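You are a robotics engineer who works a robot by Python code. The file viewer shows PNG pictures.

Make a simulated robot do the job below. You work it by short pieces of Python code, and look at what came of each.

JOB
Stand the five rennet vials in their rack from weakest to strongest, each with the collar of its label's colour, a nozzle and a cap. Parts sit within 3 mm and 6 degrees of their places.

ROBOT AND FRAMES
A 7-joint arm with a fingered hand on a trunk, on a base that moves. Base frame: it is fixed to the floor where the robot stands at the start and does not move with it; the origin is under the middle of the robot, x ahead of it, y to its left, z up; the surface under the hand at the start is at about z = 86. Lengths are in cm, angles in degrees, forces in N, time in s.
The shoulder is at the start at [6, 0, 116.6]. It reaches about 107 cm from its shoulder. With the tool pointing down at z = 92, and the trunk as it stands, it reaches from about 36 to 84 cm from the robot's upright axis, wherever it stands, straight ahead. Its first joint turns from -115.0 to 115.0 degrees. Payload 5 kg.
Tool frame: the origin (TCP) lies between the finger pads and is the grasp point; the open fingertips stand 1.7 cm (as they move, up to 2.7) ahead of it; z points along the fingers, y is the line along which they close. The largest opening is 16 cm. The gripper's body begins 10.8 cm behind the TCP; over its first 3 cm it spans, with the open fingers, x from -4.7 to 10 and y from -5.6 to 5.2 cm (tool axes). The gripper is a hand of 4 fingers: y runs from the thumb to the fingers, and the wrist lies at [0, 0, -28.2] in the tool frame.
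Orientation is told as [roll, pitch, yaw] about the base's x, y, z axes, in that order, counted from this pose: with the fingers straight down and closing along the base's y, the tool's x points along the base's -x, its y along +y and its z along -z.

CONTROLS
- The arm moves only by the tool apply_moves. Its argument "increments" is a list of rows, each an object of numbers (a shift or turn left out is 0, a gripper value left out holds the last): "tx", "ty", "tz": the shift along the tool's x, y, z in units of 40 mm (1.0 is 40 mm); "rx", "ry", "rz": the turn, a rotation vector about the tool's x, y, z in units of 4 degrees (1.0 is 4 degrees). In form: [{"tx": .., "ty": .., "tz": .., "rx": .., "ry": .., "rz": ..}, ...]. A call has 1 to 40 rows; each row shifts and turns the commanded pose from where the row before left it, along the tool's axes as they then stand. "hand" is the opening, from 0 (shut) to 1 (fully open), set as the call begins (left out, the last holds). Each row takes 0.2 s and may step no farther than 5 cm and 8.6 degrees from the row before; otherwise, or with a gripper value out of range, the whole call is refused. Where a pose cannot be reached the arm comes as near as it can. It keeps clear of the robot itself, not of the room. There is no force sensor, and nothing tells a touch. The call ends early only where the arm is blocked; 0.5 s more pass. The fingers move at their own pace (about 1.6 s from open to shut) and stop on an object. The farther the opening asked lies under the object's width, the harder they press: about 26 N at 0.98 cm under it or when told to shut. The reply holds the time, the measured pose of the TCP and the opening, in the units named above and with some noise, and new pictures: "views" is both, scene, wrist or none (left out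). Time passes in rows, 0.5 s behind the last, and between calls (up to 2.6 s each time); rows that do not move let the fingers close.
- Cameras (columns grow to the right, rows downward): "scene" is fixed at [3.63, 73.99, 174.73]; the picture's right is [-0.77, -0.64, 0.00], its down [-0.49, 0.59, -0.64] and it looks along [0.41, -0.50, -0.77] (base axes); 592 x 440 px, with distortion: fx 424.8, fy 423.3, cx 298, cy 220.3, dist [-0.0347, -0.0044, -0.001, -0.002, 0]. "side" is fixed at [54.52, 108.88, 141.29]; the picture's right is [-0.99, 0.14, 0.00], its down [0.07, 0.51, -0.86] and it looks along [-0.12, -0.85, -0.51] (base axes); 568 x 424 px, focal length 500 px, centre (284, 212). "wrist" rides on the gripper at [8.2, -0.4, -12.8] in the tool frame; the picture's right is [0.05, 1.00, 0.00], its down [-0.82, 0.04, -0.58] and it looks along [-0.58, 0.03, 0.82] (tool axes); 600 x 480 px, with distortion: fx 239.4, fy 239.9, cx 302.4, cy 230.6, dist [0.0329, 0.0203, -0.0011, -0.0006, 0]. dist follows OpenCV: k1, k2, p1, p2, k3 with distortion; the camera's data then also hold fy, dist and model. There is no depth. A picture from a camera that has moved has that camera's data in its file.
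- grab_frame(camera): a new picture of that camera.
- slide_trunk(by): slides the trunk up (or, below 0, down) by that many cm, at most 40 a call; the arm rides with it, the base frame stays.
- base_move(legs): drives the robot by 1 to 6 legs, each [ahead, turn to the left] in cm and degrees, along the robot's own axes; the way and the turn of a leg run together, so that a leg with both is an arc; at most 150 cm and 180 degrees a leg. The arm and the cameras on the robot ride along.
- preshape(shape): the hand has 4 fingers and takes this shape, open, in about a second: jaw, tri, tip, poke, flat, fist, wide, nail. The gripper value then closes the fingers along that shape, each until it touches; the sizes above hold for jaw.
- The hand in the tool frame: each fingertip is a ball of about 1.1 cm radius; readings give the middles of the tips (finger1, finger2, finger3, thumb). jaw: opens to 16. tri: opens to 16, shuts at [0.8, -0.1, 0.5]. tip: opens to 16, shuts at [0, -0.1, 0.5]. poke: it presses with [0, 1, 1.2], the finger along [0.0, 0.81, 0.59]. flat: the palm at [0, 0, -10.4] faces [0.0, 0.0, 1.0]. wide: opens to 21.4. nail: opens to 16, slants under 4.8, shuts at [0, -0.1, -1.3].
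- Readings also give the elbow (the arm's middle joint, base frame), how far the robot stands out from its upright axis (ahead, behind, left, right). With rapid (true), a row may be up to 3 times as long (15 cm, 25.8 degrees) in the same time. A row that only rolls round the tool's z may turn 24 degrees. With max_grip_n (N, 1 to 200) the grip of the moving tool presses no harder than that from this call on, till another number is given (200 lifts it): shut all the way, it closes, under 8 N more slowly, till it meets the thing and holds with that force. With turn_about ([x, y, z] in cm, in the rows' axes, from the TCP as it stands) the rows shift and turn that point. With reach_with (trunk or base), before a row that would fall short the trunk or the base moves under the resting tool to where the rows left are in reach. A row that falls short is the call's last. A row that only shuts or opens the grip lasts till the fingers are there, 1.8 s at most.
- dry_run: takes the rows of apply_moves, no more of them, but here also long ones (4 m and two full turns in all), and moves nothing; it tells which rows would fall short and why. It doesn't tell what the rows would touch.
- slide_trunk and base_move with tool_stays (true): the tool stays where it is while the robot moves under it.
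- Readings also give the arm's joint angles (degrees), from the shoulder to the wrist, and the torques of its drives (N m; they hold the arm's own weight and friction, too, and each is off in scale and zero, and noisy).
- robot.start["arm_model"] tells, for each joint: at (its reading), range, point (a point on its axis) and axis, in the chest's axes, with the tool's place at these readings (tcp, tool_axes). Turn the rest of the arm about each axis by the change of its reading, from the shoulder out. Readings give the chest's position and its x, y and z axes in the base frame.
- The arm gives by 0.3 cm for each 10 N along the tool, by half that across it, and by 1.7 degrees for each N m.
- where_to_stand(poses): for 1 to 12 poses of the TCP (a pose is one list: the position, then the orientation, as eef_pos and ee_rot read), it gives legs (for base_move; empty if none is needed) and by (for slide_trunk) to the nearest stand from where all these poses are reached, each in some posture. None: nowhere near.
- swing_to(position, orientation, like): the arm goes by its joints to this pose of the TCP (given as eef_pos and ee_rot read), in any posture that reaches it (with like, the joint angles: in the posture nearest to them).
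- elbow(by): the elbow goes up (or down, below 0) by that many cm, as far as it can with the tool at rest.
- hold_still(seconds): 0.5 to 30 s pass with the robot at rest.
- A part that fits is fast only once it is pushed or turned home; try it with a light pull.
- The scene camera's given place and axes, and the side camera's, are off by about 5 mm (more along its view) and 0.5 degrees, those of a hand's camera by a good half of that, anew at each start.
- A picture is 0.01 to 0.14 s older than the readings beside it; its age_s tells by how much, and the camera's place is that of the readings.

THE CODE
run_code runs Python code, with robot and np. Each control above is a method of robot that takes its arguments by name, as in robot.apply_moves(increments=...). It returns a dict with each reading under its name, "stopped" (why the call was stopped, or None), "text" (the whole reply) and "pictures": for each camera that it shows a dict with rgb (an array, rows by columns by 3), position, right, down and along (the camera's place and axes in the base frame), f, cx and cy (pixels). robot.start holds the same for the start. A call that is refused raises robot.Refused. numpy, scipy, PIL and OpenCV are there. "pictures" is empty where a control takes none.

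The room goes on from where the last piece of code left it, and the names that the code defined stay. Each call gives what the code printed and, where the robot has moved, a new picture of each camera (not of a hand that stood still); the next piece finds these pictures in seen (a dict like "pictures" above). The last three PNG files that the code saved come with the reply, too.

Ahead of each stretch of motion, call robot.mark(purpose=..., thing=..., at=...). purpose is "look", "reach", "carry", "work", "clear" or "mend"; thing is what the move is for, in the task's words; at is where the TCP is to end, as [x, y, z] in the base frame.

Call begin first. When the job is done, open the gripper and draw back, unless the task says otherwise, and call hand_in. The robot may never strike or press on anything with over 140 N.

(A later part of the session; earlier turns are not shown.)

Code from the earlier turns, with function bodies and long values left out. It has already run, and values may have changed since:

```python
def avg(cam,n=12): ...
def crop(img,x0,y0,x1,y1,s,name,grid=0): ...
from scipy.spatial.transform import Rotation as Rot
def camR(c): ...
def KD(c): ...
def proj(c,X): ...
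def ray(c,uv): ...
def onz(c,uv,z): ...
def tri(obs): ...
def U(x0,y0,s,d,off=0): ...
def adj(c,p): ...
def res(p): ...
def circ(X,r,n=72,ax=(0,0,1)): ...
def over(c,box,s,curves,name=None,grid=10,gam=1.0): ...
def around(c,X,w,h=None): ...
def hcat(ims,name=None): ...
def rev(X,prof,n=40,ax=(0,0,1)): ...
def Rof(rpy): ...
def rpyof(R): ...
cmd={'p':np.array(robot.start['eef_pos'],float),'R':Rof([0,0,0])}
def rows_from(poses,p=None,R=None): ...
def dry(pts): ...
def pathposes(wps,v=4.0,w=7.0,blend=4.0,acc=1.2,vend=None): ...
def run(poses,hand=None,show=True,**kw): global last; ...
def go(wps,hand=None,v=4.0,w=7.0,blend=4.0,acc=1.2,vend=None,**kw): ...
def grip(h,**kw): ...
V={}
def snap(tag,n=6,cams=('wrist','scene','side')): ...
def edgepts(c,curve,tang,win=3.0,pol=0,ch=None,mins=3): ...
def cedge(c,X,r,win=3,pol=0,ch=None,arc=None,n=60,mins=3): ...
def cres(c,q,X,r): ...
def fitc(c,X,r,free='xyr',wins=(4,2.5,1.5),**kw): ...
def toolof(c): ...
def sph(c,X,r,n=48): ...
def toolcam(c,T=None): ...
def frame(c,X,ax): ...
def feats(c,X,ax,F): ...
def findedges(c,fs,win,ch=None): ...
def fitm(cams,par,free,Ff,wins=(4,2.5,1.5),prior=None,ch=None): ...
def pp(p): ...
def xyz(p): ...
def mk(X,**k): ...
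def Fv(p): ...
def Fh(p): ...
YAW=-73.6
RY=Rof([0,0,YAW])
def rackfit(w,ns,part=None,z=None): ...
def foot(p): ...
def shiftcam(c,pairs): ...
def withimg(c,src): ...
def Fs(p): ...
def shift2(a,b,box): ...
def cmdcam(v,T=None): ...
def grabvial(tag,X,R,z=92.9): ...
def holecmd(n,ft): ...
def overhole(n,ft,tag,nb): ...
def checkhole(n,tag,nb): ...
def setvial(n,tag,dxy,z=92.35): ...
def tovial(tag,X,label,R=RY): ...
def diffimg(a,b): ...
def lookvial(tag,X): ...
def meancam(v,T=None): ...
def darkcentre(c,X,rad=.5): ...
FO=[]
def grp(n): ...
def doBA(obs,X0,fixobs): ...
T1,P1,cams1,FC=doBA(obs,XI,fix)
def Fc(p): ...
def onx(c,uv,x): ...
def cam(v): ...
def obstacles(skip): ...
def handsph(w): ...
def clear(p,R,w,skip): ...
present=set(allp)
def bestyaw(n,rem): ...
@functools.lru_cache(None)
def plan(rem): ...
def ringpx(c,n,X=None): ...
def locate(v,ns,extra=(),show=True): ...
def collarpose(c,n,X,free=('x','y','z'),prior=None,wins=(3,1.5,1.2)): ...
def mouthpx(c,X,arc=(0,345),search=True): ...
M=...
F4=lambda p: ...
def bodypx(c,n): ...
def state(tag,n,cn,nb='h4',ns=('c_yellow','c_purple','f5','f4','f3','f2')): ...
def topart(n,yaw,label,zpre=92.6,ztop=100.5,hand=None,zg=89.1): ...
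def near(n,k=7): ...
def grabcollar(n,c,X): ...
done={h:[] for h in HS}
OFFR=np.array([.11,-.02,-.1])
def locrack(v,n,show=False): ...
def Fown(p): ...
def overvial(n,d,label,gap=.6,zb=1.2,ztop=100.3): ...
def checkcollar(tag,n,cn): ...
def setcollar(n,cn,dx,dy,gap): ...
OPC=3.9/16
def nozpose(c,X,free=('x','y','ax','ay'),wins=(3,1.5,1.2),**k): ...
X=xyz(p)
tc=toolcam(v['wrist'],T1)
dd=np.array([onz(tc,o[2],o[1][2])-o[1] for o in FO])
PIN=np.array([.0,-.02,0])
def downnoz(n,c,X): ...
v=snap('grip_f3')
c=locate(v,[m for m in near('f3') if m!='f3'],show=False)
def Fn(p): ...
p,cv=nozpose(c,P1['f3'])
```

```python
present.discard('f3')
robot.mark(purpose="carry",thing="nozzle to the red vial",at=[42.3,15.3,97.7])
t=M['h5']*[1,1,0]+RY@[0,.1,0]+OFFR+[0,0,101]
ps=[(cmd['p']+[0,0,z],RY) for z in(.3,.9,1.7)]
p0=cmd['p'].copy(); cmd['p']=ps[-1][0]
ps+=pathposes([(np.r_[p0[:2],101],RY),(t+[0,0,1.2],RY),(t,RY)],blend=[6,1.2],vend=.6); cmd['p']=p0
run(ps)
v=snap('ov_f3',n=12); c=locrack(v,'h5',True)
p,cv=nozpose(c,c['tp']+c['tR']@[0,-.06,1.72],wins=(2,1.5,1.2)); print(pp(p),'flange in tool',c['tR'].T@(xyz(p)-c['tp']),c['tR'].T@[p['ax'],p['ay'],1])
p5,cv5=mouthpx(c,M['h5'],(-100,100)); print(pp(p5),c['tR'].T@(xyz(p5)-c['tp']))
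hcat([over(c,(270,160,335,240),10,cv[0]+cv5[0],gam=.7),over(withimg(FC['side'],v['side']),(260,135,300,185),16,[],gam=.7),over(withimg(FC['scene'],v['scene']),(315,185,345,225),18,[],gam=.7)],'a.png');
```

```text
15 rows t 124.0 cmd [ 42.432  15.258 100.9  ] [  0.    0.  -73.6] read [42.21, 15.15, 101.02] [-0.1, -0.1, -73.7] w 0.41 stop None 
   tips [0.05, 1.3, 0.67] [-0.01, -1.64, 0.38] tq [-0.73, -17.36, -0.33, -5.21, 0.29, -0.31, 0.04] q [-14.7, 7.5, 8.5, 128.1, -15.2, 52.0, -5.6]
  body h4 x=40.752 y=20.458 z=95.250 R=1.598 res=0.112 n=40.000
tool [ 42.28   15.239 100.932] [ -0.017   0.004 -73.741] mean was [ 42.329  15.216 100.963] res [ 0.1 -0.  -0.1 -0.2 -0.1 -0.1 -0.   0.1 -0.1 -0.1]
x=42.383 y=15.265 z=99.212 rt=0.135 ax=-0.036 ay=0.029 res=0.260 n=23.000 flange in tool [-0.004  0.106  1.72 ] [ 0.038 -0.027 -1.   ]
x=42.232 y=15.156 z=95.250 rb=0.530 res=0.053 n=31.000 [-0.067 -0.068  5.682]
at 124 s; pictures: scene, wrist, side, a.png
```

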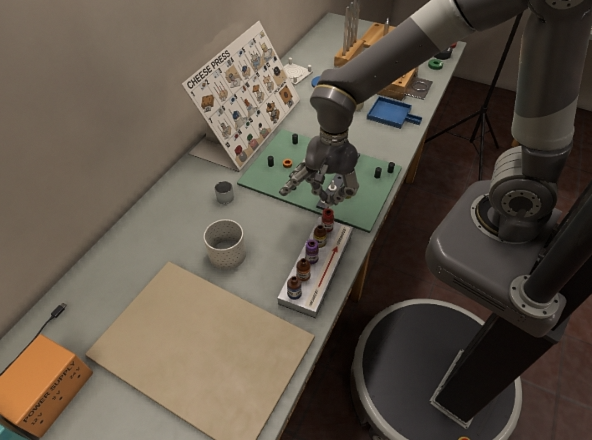

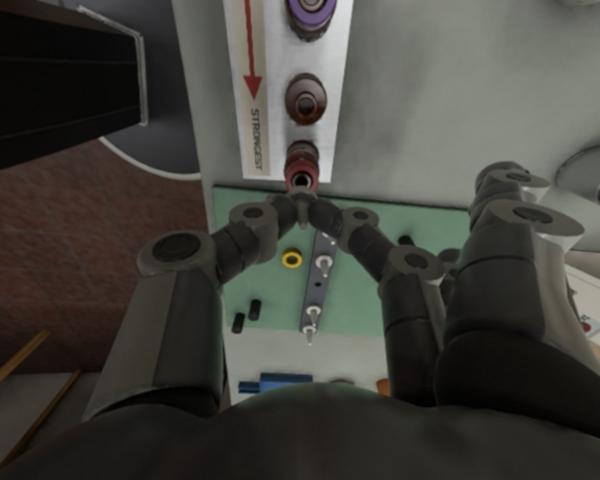

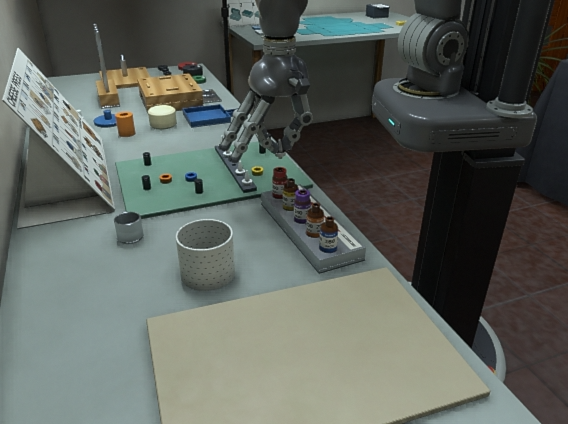

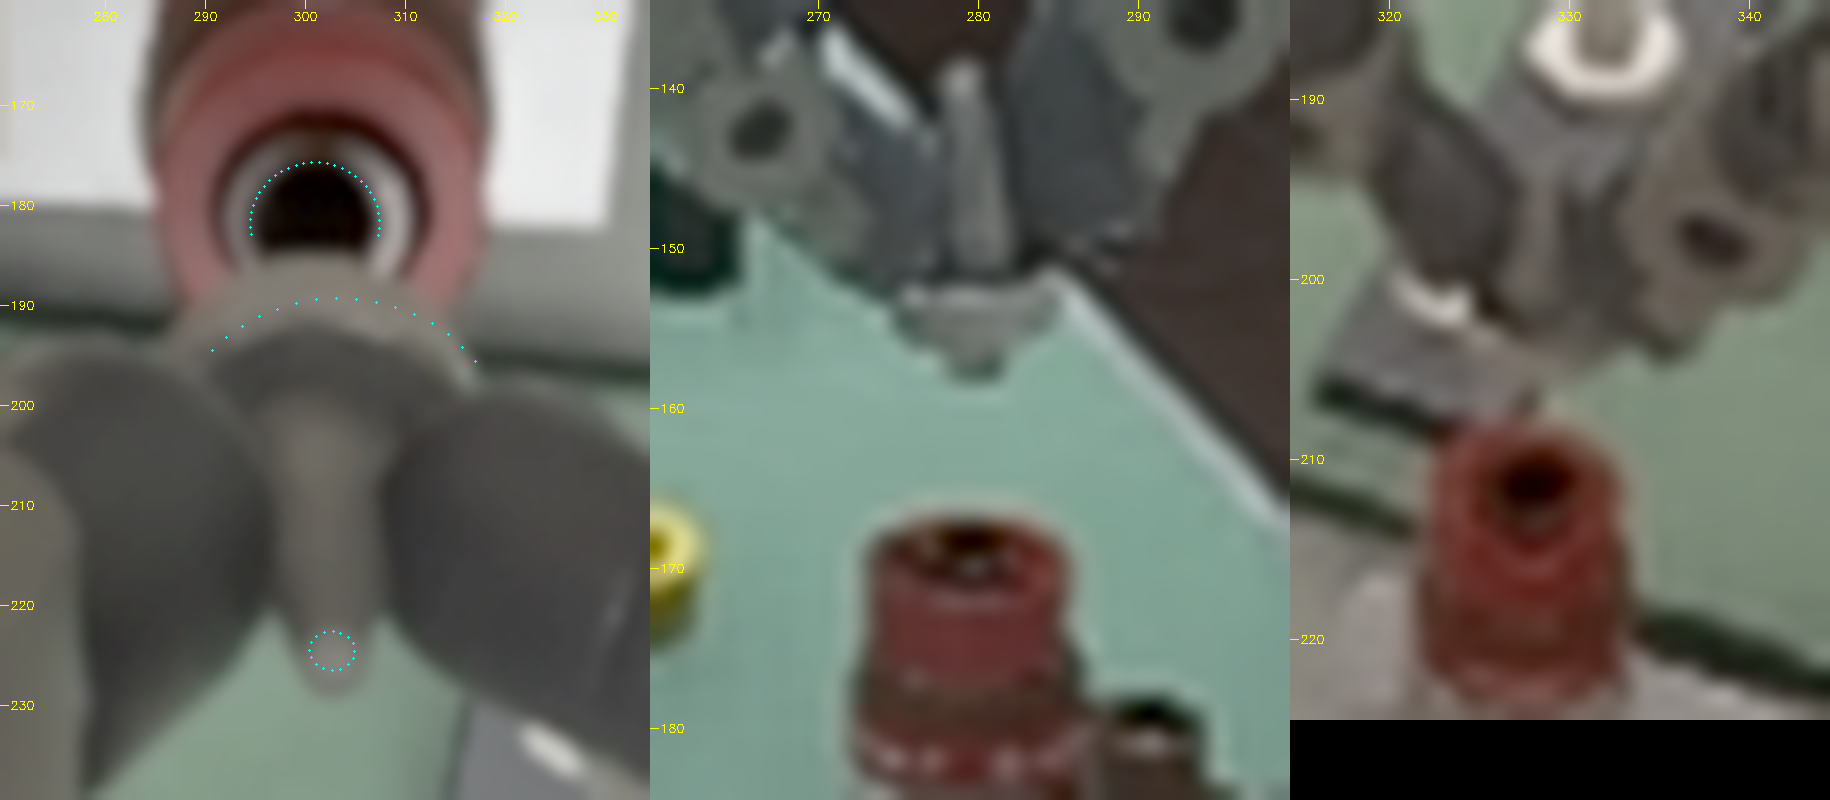

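```python
def Fn2(p): return [('c',1.15,-p['T'],-52,52,22,0),('c',.27,2.57,110,250,10,0)]
cc=locate(V['at_f3'],near('f3')+['f3'],show=False)
p,cv,E=fitm(cc,mk(P1['f3'],T=.7),['x','y','T'],Fn2,wins=(1.5,1.2)); print('upright',pp(p),cc['tR'].T@(xyz(p)-cc['tp'])); TF=p['T']
def nozpose(c,d0,wins=(2,1.5,1.2),a0=(0,0)):
    X=c['tp']+c['tR']@d0; a=c['tR']@[a0[0],a0[1],-1]
    p,cv,E=fitm(c,mk(X,T=TF,ax=a[0],ay=a[1]),['x','y','ax','ay'],Fn2,wins=wins)
    a=np.array([p['ax'],p['ay'],1]);a/=np.linalg.norm(a)
    return c['tR'].T@(xyz(p)-c['tp']),c['tR'].T@a,p,cv
ims=[]
for t in('at_f3','grip_f3','ov_f3'):
    cc=meancam(V[t],T1); f,a,p,cv=nozpose(cc,[0,-.03,1.715]); print(t,f,a,round(p['res'],2),p['n'],'plug tip',f-a*1.6); ims.append(over(cc,(280,175,325,235),10,cv[0],gam=.7))
f,a,p,cv=nozpose(c,[0,-.03,1.715]); ax=c['tR']@a
sd=withimg(FC['side'],v['side']); pm=fitm(sd,mk(M['h5']),['x','z'],lambda p:[('c',1.39,-.3,-180,180,24,0),('l',1.39,-1.4,1.39,-.4,1,4,0),('l',1.39,-1.4,1.39,-.4,-1,4,0)],wins=(1,.8))[0]
sd,e=shiftcam(sd,[(M['h5'],proj(sd,xyz(pm))[0])]); print(xyz(pm)-M['h5'])
ims.append(over(sd,(268,135,292,175),15,rev(xyz(p),[(1.15,0),(1.15,-TF),(.45,-TF-.8),(.25,2.57)],16,ax)+rev(M['h5'],[(.5,0),(1.39,-.3)],16),gam=.7))
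hcat(ims,'a.png');
hc=over(c,(300,265,335,305),14,[],'b.png')
```

```text
tool [51.154 -2.815 90.692] [ -0.044  -0.005 -73.803] mean was [51.139 -2.816 90.711] res [ 0.2  0.   0.3 -0.2 -0.1 -0.7  0.3  0.2 -1.3  0.7  0.   0.1]
upright x=51.140 y=-2.734 z=88.983 T=0.448 res=0.083 n=32.000 [0.082 0.011 1.71 ]
at_f3 [-0.122 -0.185  1.715] [ 0.079  0.076 -0.994] 0.27 28 plug tip [-0.249 -0.306  3.305]
grip_f3 [ 0.072 -0.079  1.715] [-0.007  0.042 -0.999] 0.07 32 plug tip [ 0.083 -0.146  3.314]
ov_f3 [ 0.118 -0.085  1.715] [-0.029  0.057 -0.998] 0.27 31 plug tip [ 0.164 -0.176  3.312]
[ 0.049  0.    -0.07 ]
at 124 s; pictures: a.png, b.png
```

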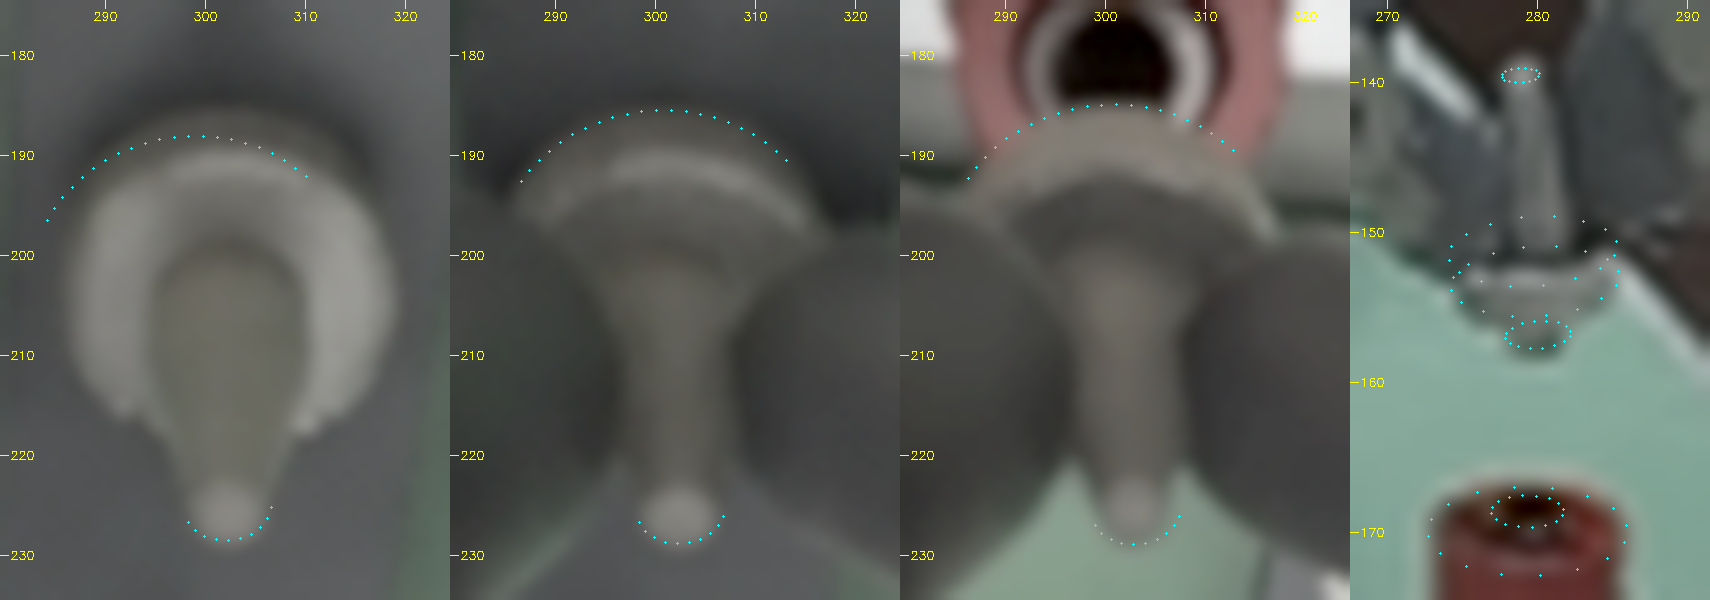

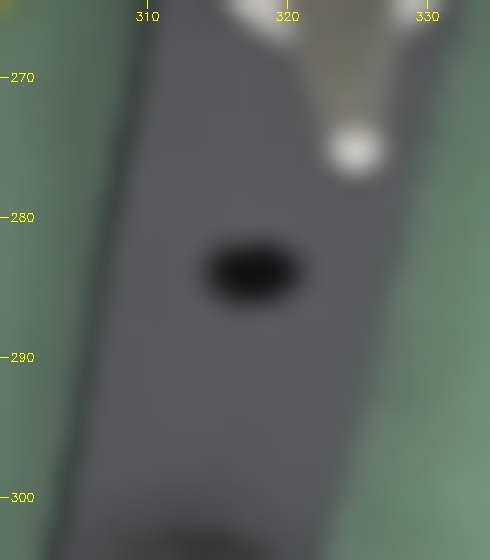

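```python
TF=.6
def Fn2(p): return [('c',1.15,-p['T'],-52,52,22,0),('c',.2,2.57,110,250,10,0)]
for t in('grip_f3','ov_f3'):
    cc=meancam(V[t],T1); f,a,p,cv=nozpose(cc,[0,-.05,1.715],wins=(1.5,1.2)); print(t,f,a,round(p['res'],2),p['n'],'plug tip',f-a*1.4)
M['h5']=xyz(p5)
go([(cmd['p']+RY@[-.1,.085,2.2],RY)],v=1.2,acc=.5,vend=.3)
def checknoz(tag,n,d0):
    v=snap(tag,n=10); c=locrack(v,n,True); m=c['tR'].T@(M[n]-c['tp'])
    f,a,p,cv=nozpose(c,d0,wins=(1.5,1.2)); tip=f-a*1.4
    print('mouth',m,'flange',f,'axis',a,round(p['res'],2),p['n'],'plug',tip,'diff',m-tip)
    sd=withimg(FC['side'],v['side'])
    hcat([over(c,(270,155,335,240),9,cv[0]+rev(M[n],[(1.39,-.3),(1.39,-1.5),(1.59,-1.95)],30),gam=.7),over(sd,around(sd,M[n]+[0,0,.5],18,24),16,[],gam=.7)],'a.png'); return c,m,tip
c,m,tip=checknoz('nr_f3','h5',[0,-.06,1.715])
```

```text
grip_f3 [ 0.002 -0.071  1.715] [-0.015  0.04  -0.999] 0.05 32 plug tip [ 0.024 -0.127  3.114]
ov_f3 [ 0.046 -0.07   1.715] [-0.039  0.049 -0.998] 0.09 31 plug tip [ 0.101 -0.139  3.112]
5 rows t 125.4 cmd [42.542 15.186 98.7  ] [  0.    0.  -73.6] read [42.31, 15.11, 98.64] [-0.1, -0.1, -73.7] w 0.41 stop None 
   tips [0.05, 1.3, 0.67] [-0.01, -1.64, 0.38] tq [-0.82, -18.07, -0.39, -4.62, 0.22, -0.29, 0.04] q [-14.7, 10.1, 8.3, 129.0, -14.7, 47.9, -4.1]
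  body h4 x=40.681 y=20.441 z=95.250 R=1.591 res=0.167 n=40.000
tool [42.418 15.119 98.644] [ -0.049  -0.003 -73.759] mean was [42.402 15.078 98.631] res [ 0.2 -0.1 -0.1 -0.  -0.1  0.  -0.   0.1 -0.1  0. ]
mouth [ 0.088 -0.165  3.394] flange [ 0.04  -0.072  1.715] axis [-0.038  0.049 -0.998] 0.07 32 plug [ 0.093 -0.141  3.112] diff [-0.005 -0.024  0.281]
at 125 s; pictures: scene, wrist, side, a.png
```

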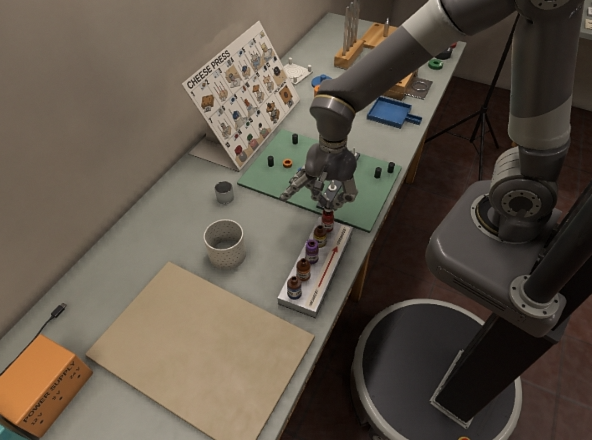

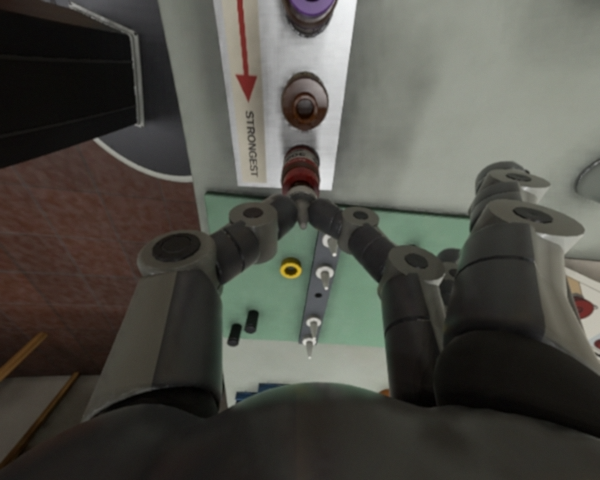

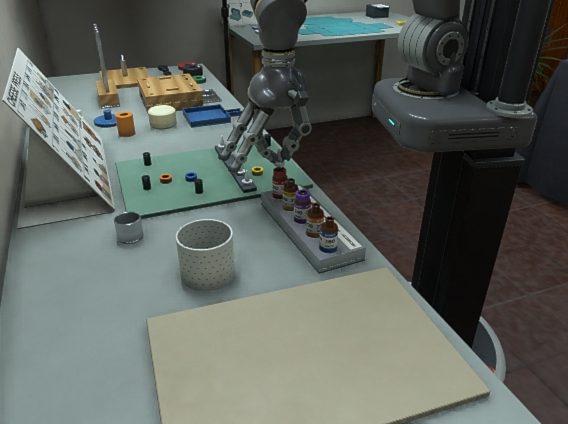

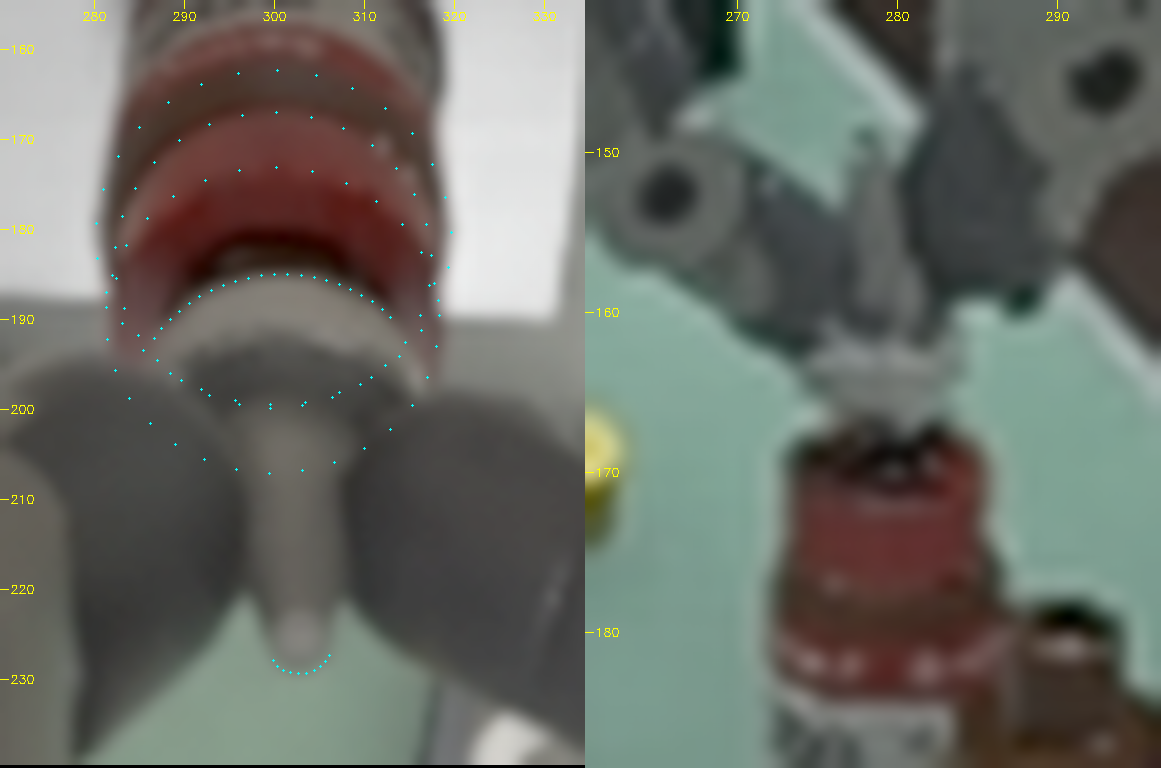

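```python
robot.mark(purpose="work",thing="nozzle: push into the red vial",at=[42.4,15.1,97.3])
go([(cmd['p']+RY@[.02,-.07,1.08],RY)],v=.3,acc=.25)
c,m,tip=checknoz('in_f3','h5',[0,-.06,1.715])
```

```text
5 rows t 126.7 cmd [42.469 15.186 97.62 ] [  0.    0.  -73.6] read [42.31, 15.21, 98.22] [0.2, 0.0, -73.7] w 0.45 stop None 
   tips [0.05, 1.3, 0.67] [-0.02, -1.53, 0.36] tq [-0.4, -13.02, -0.49, -2.11, 0.24, 0.06, 0.0] q [-14.9, 10.8, 8.3, 129.3, -14.5, 46.4, -3.4]
  body h4 x=40.623 y=20.480 z=95.250 R=1.582 res=0.146 n=40.000
tool [42.402 15.212 98.038] [  0.13   -0.002 -73.732] mean was [42.334 15.198 97.953] res [ 0.2 -0.1 -0.1  0.  -0.   0.1 -0.   0.2 -0.   0.1]
mouth [-0.006 -0.185  2.787] flange [ 0.005 -0.093  1.715] axis [ 0.062  0.001 -0.998] 0.09 31 plug [-0.082 -0.095  3.112] diff [ 0.076 -0.09  -0.325]
at 127 s; pictures: scene, wrist, side, a.png
```

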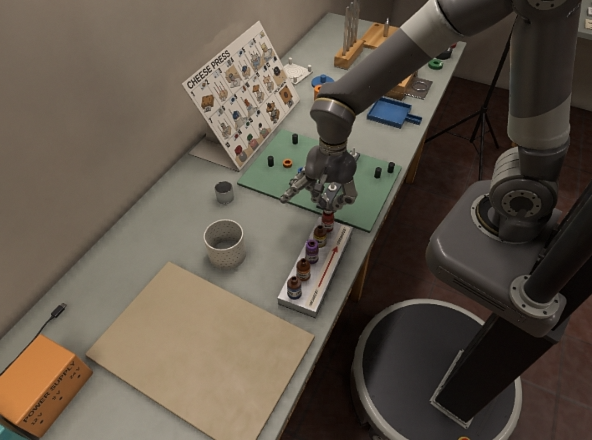

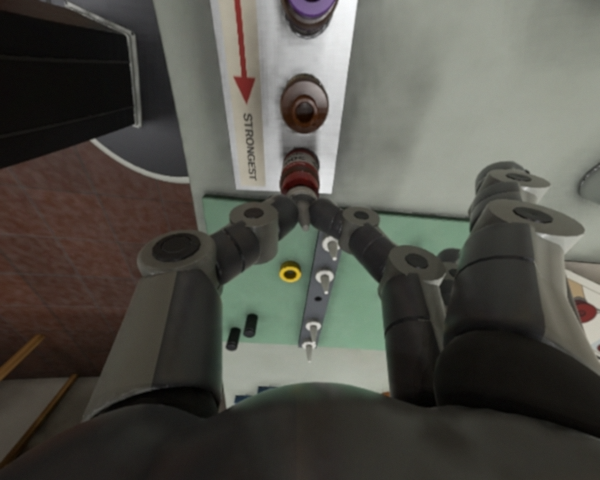

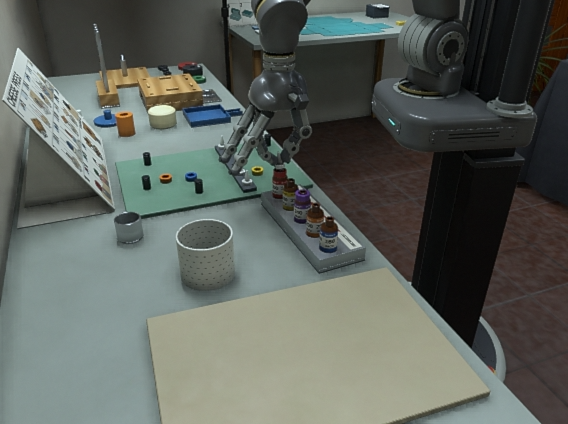

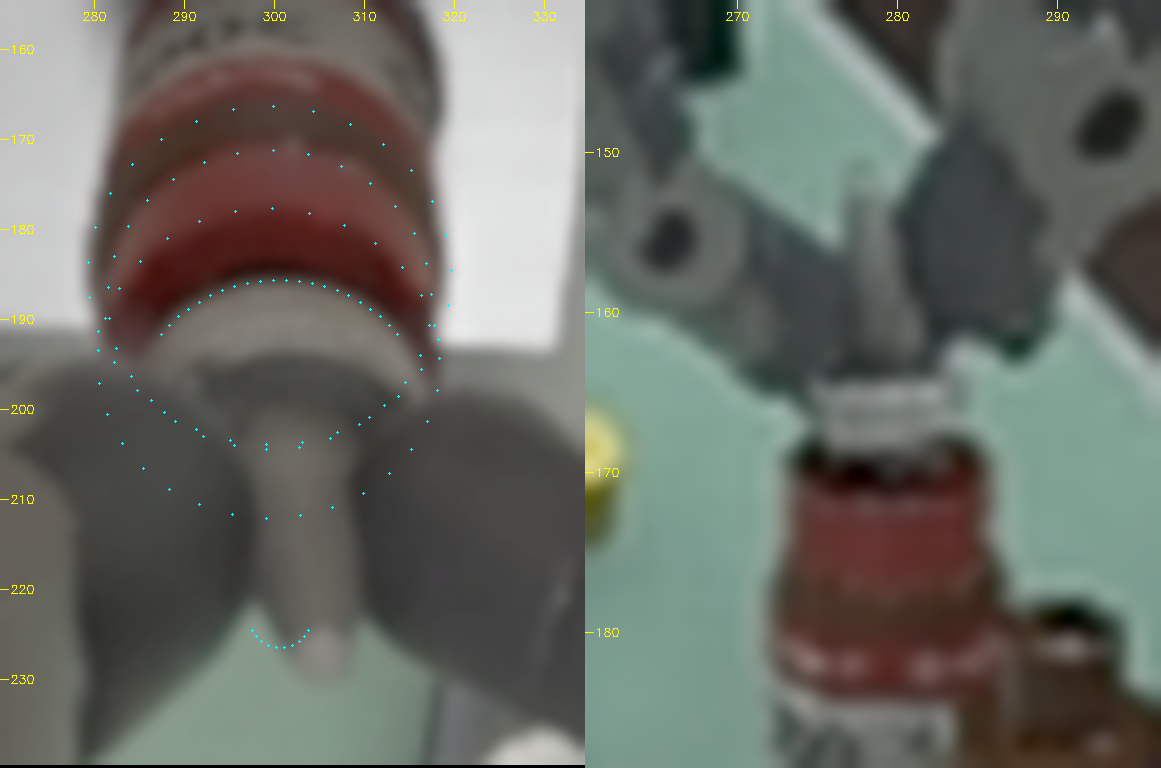

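```python
ims=[]
for t in('ov_f3','nr_f3','in_f3'):
    ims.append(over(V[t]['side'],(268,148,291,178),20,[],gam=.6,grid=5))
hcat(ims,'a.png')
ims=[]
for t in('nr_f3','in_f3'):
    ims.append(over(V[t]['wrist'],(275,165,330,236),13,[],gam=.55,grid=5))
hcat(ims,'b.png')
hcat([over(V[t]['scene'],(316,192,342,222),20,[],gam=.6,grid=5) for t in('ov_f3','nr_f3','in_f3')],'c.png')
cc=c
f,a,p,cv=nozpose(c,[0,-.09,1.6],wins=(1.5,1.2),a0=(-.03,.11)); print(f,a,p['res'],f-a*1.4)
print('vial shift side',shift2(V['nr_f3']['side'],V['in_f3']['side'],(271,171,286,184)),'scene',shift2(V['nr_f3']['scene'],V['in_f3']['scene'],(321,212,334,222)))
```

```text
[ 0.041 -0.074  1.6  ] [-0.056  0.114 -0.992] 0.050588478969448944 [ 0.119 -0.234  2.989]
vial shift side (array([0.19, 0.06]), 0.99) scene (array([0.14, 0.92]), 0.82)
at 127 s; pictures: a.png, b.png, c.png
```

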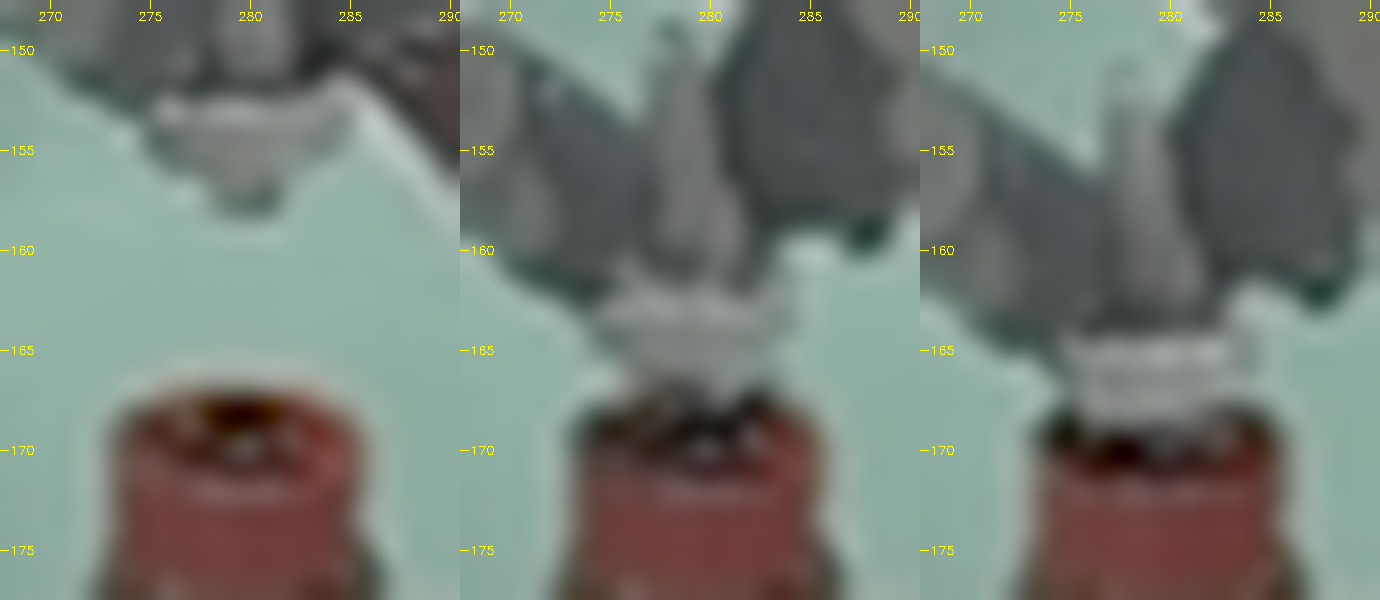

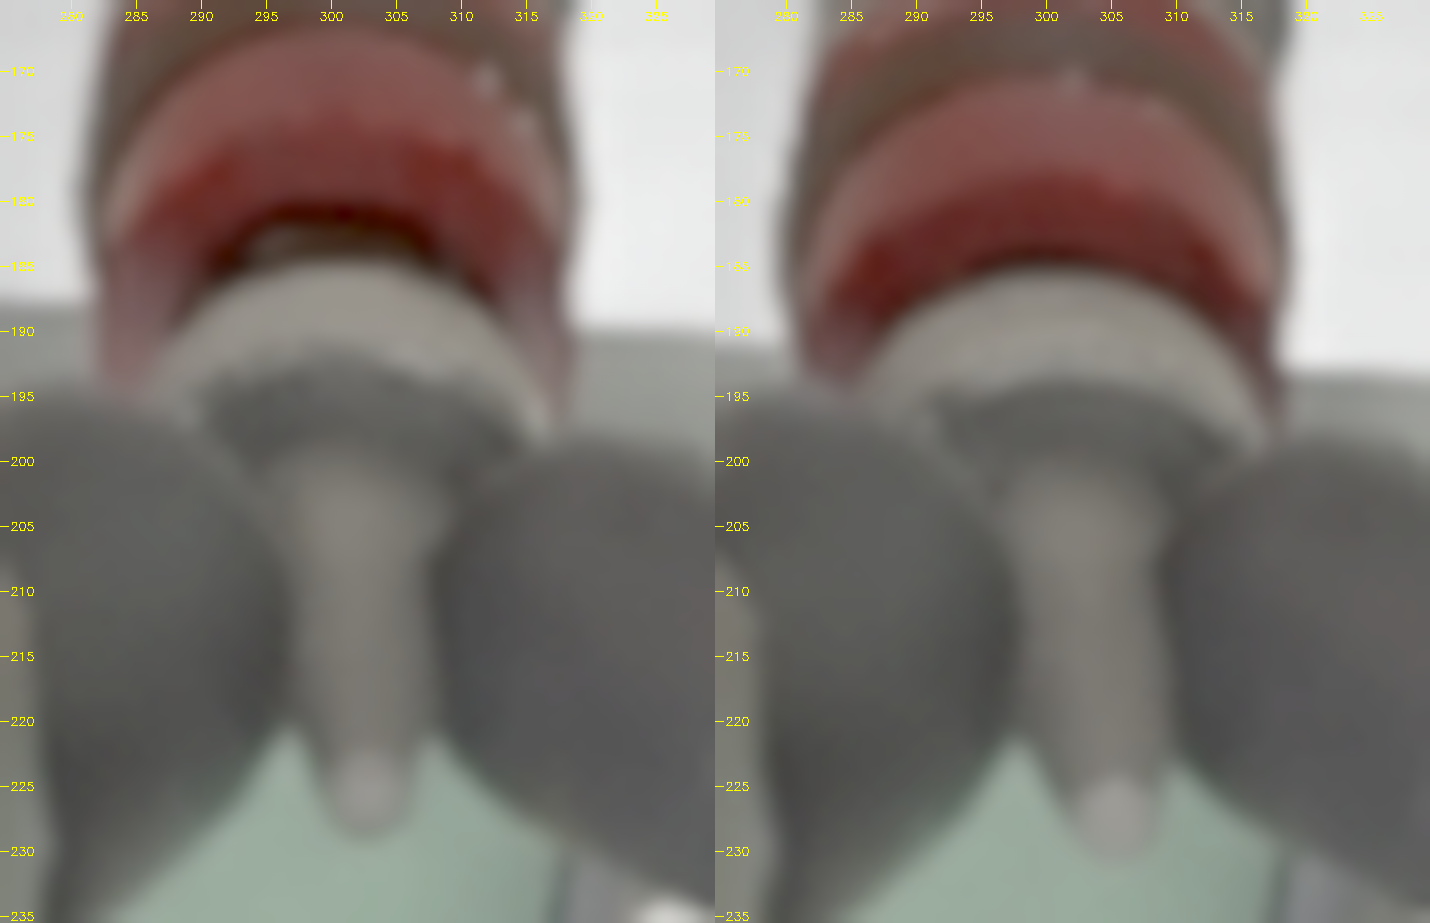

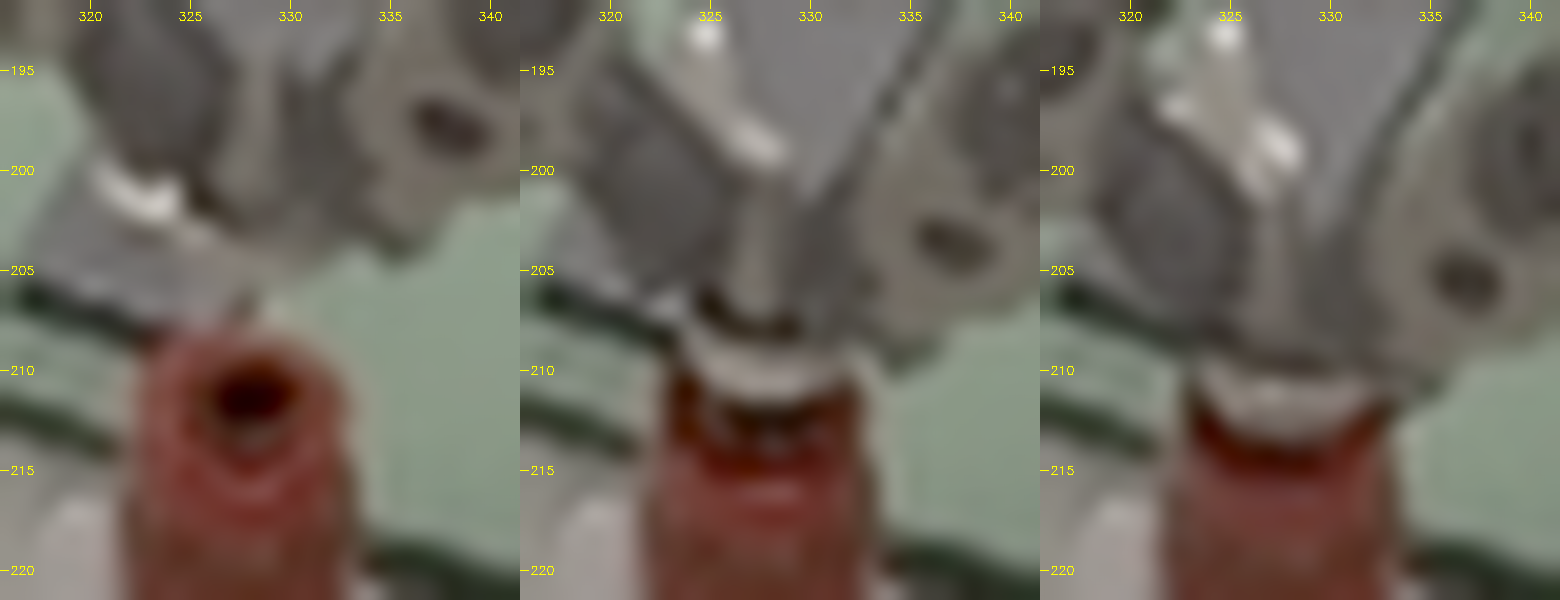

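```python
p1=cmd['p']+RY@[0.02,-.2,0]
run([(p1+[0,0,.1],RY),(p1+[0,0,.1],RY),(p1+[0,0,-.05],RY),(p1+[0,0,-.2],RY),(p1+[0,0,-.3],RY)],hand=0,max_grip_n=8)
def nozstate(tag,n):
    v=snap(tag,n=10); c=locrack(v,n); print('mouth',c['tR'].T@(M[n]-c['tp']))
    sd=withimg(FC['side'],v['side']);sc=withimg(FC['scene'],v['scene'])
    hcat([over(c,(275,160,330,240),9,[],gam=.6,grid=5),over(sd,around(sd,M[n]+[0,0,.8],13,19),19,[],gam=.6,grid=5),over(sc,around(sc,M[n]+[0,0,.8],13,19),19,[],gam=.6,grid=5)],'a.png'); return c
c=nozstate('in2_f3','h5')
```

```text
5 rows t 127.9 cmd [42.271 15.148 97.32 ] [  0.    0.  -73.6] read [42.1, 15.13, 97.93] [0.3, 0.0, -73.7] w 0.51 stop None 
   tips [-0.04, 1.34, 0.65] [0.04, -1.35, 0.39] tq [-1.42, -10.74, 0.0, -1.02, 0.28, 0.3, 0.06] q [-15.1, 10.8, 8.4, 129.6, -14.5, 46.0, -2.9]
tool [42.275 15.294 97.923] [  0.201   0.011 -73.76 ] mean was [42.177 15.172 97.709] res [ 0.3 -0.3 -0.   0.  -0.1  0.1 -0.   0.4 -0.   0.2]
mouth [-0.122 -0.089  2.673]
at 128 s; pictures: scene, wrist, side, a.png
```

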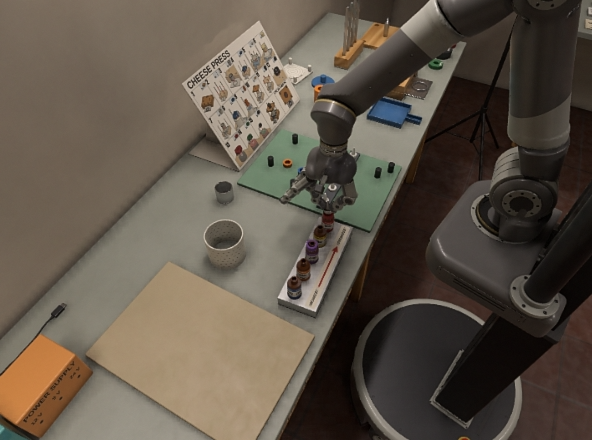

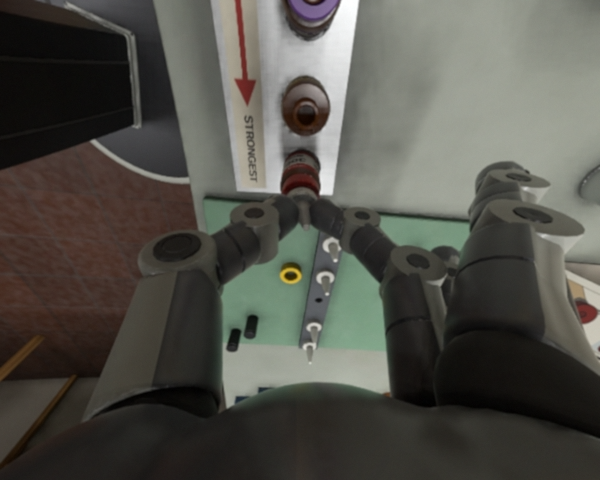

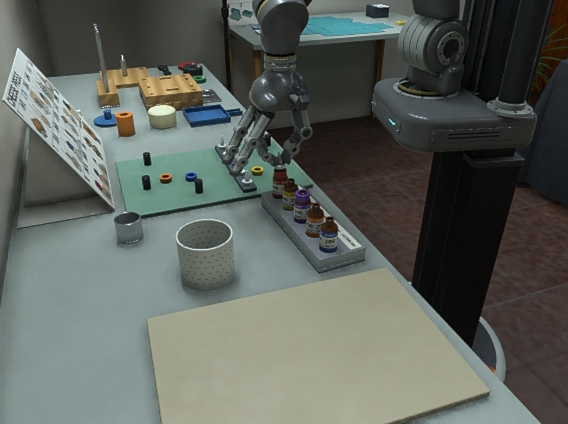

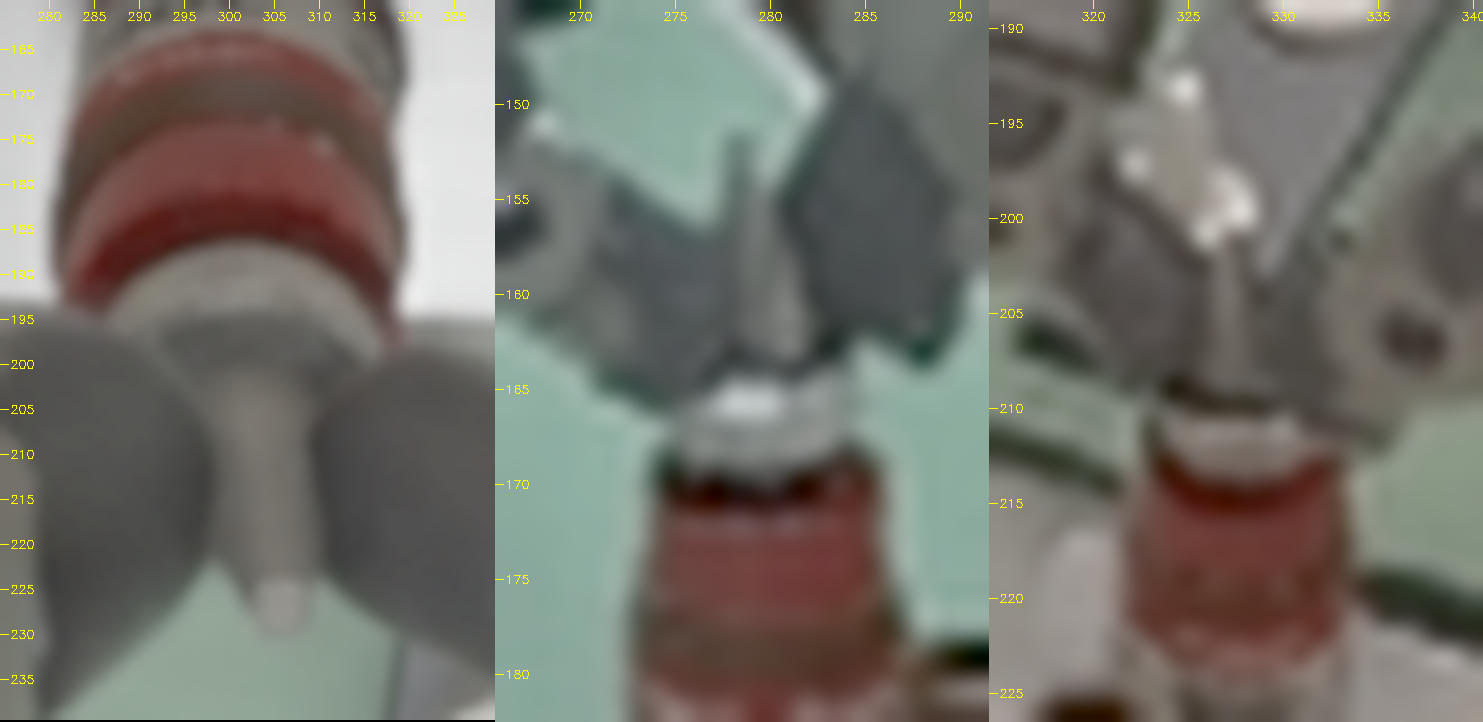

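```python
def Rx(a): return Rot.from_euler('x',a,degrees=True).as_matrix()
def Ry(a): return Rot.from_euler('y',a,degrees=True).as_matrix()
piv=np.array([.03,-.15,2.8]); P0=cmd['p']+RY@piv+RY@[-.08,.12,0]+[0,0,.45]
ps=[(cmd['p']+RY@[-.04,.06,0]+[0,0,.4],RY)]+[(P0-RY@Rx(-a)@piv,RY@Rx(-a)) for a in(1.5,3.5,5)]
run(ps)
c=nozstate('roll_f3','h5')
f,a,p,cv=nozpose(c,[0,-.07,1.62],wins=(2,1.5,1.2),a0=(-.03,.08)); print(f,a,p['res'],'axis in level frame',RY.T@c['tR']@a,'flange vs mouth',RY.T@(xyz(p)-M['h5']))
```

```text
4 rows t 129.1 cmd [42.174 15.037 97.772] [  5.    0.  -73.6] read [41.98, 15.17, 98.07] [4.9, -0.1, -73.9] w 0.5 stop None 
   tips [-0.02, 1.44, 0.68] [0.04, -1.35, 0.39] tq [-0.22, -13.82, -0.56, -2.53, 0.26, -0.19, 0.05] q [-15.2, 7.7, 8.3, 133.8, -13.2, 39.2, -0.4]
tool [42.062 15.16  98.008] [  4.975  -0.022 -73.751] mean was [42.038 15.107 97.977] res [ 0.1 -0.1 -0.   0.   0.1  0.   0.1  0.2  0.   0.1 -0.1 -0.1]
mouth [-0.05  -0.077  2.762]
[-0.002 -0.065  1.62 ] [ 0.017  0.129 -0.992] 0.0969572828173748 axis in level frame [ 0.017  0.042 -0.999] flange vs mouth [ 0.05  -0.086 -1.138]
at 129 s; pictures: scene, wrist, side, a.png
```

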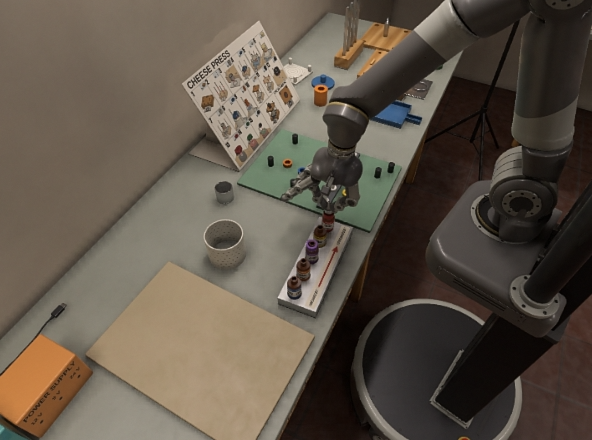

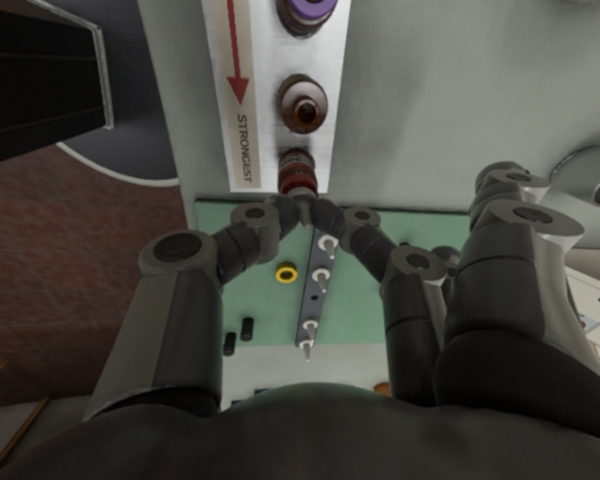

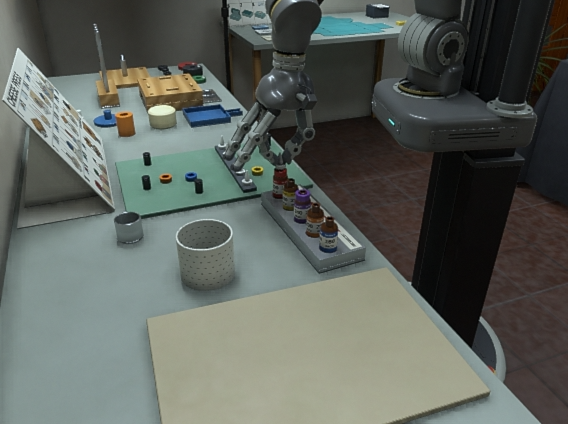

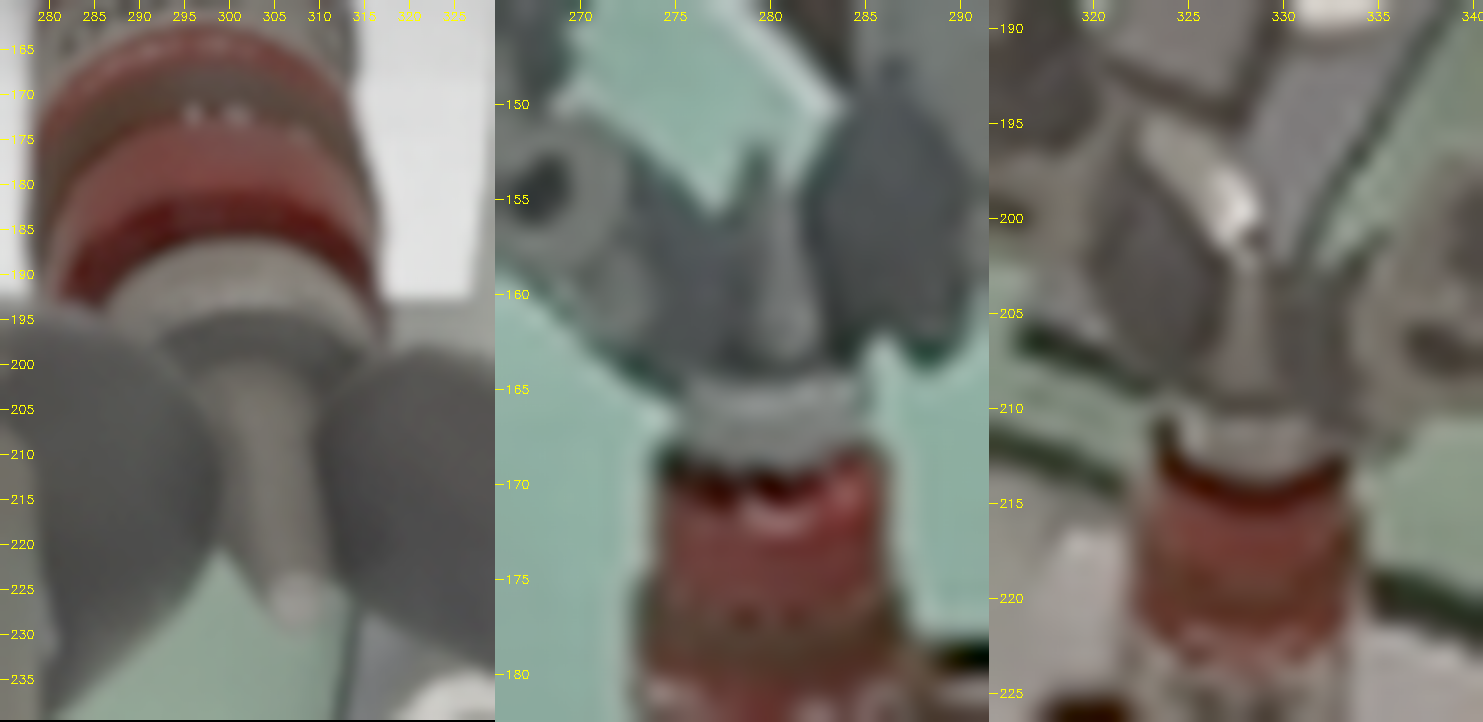

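```python
p1=cmd['p']+RY@[-.03,.16,0]; R=cmd['R']
run([(p1+[0,0,z],R) for z in(0,-.15,-.3,-.45,-.6)])
c=nozstate('in3_f3','h5')
f,a,p,cv=nozpose(c,[0,-.07,1.58],wins=(2,1.5,1.2),a0=(0,.12)); print(f,a,p['res'],'axis in level frame',RY.T@c['tR']@a,'flange vs mouth',RY.T@(xyz(p)-M['h5']))
```

```text
5 rows t 130.4 cmd [42.336 15.053 97.172] [  5.    0.  -73.6] read [42.22, 15.22, 97.64] [5.0, -0.1, -73.9] w 0.49 stop None 
   tips [0.0, 1.21, 0.62] [0.04, -1.35, 0.39] tq [-0.62, -11.58, -0.56, -2.68, 0.12, -0.59, 0.05] q [-15.3, 8.3, 8.3, 133.7, -13.2, 38.5, 0.0]
tool [42.256 15.191 97.637] [  5.032  -0.047 -73.777] mean was [42.256 15.146 97.526] res [ 0.2 -0.3 -0.1  0.1 -0.1  0.   0.1  0.2 -0.1  0.1 -0.1  0.1]
mouth [-0.025 -0.242  2.375]
[ 0.001 -0.046  1.582] [ 0.002  0.108 -0.994] 0.05456586114560192 axis in level frame [ 0.003  0.02  -1.   ] flange vs mouth [ 0.026  0.126 -0.807]
at 130 s; pictures: scene, wrist, side, a.png
```

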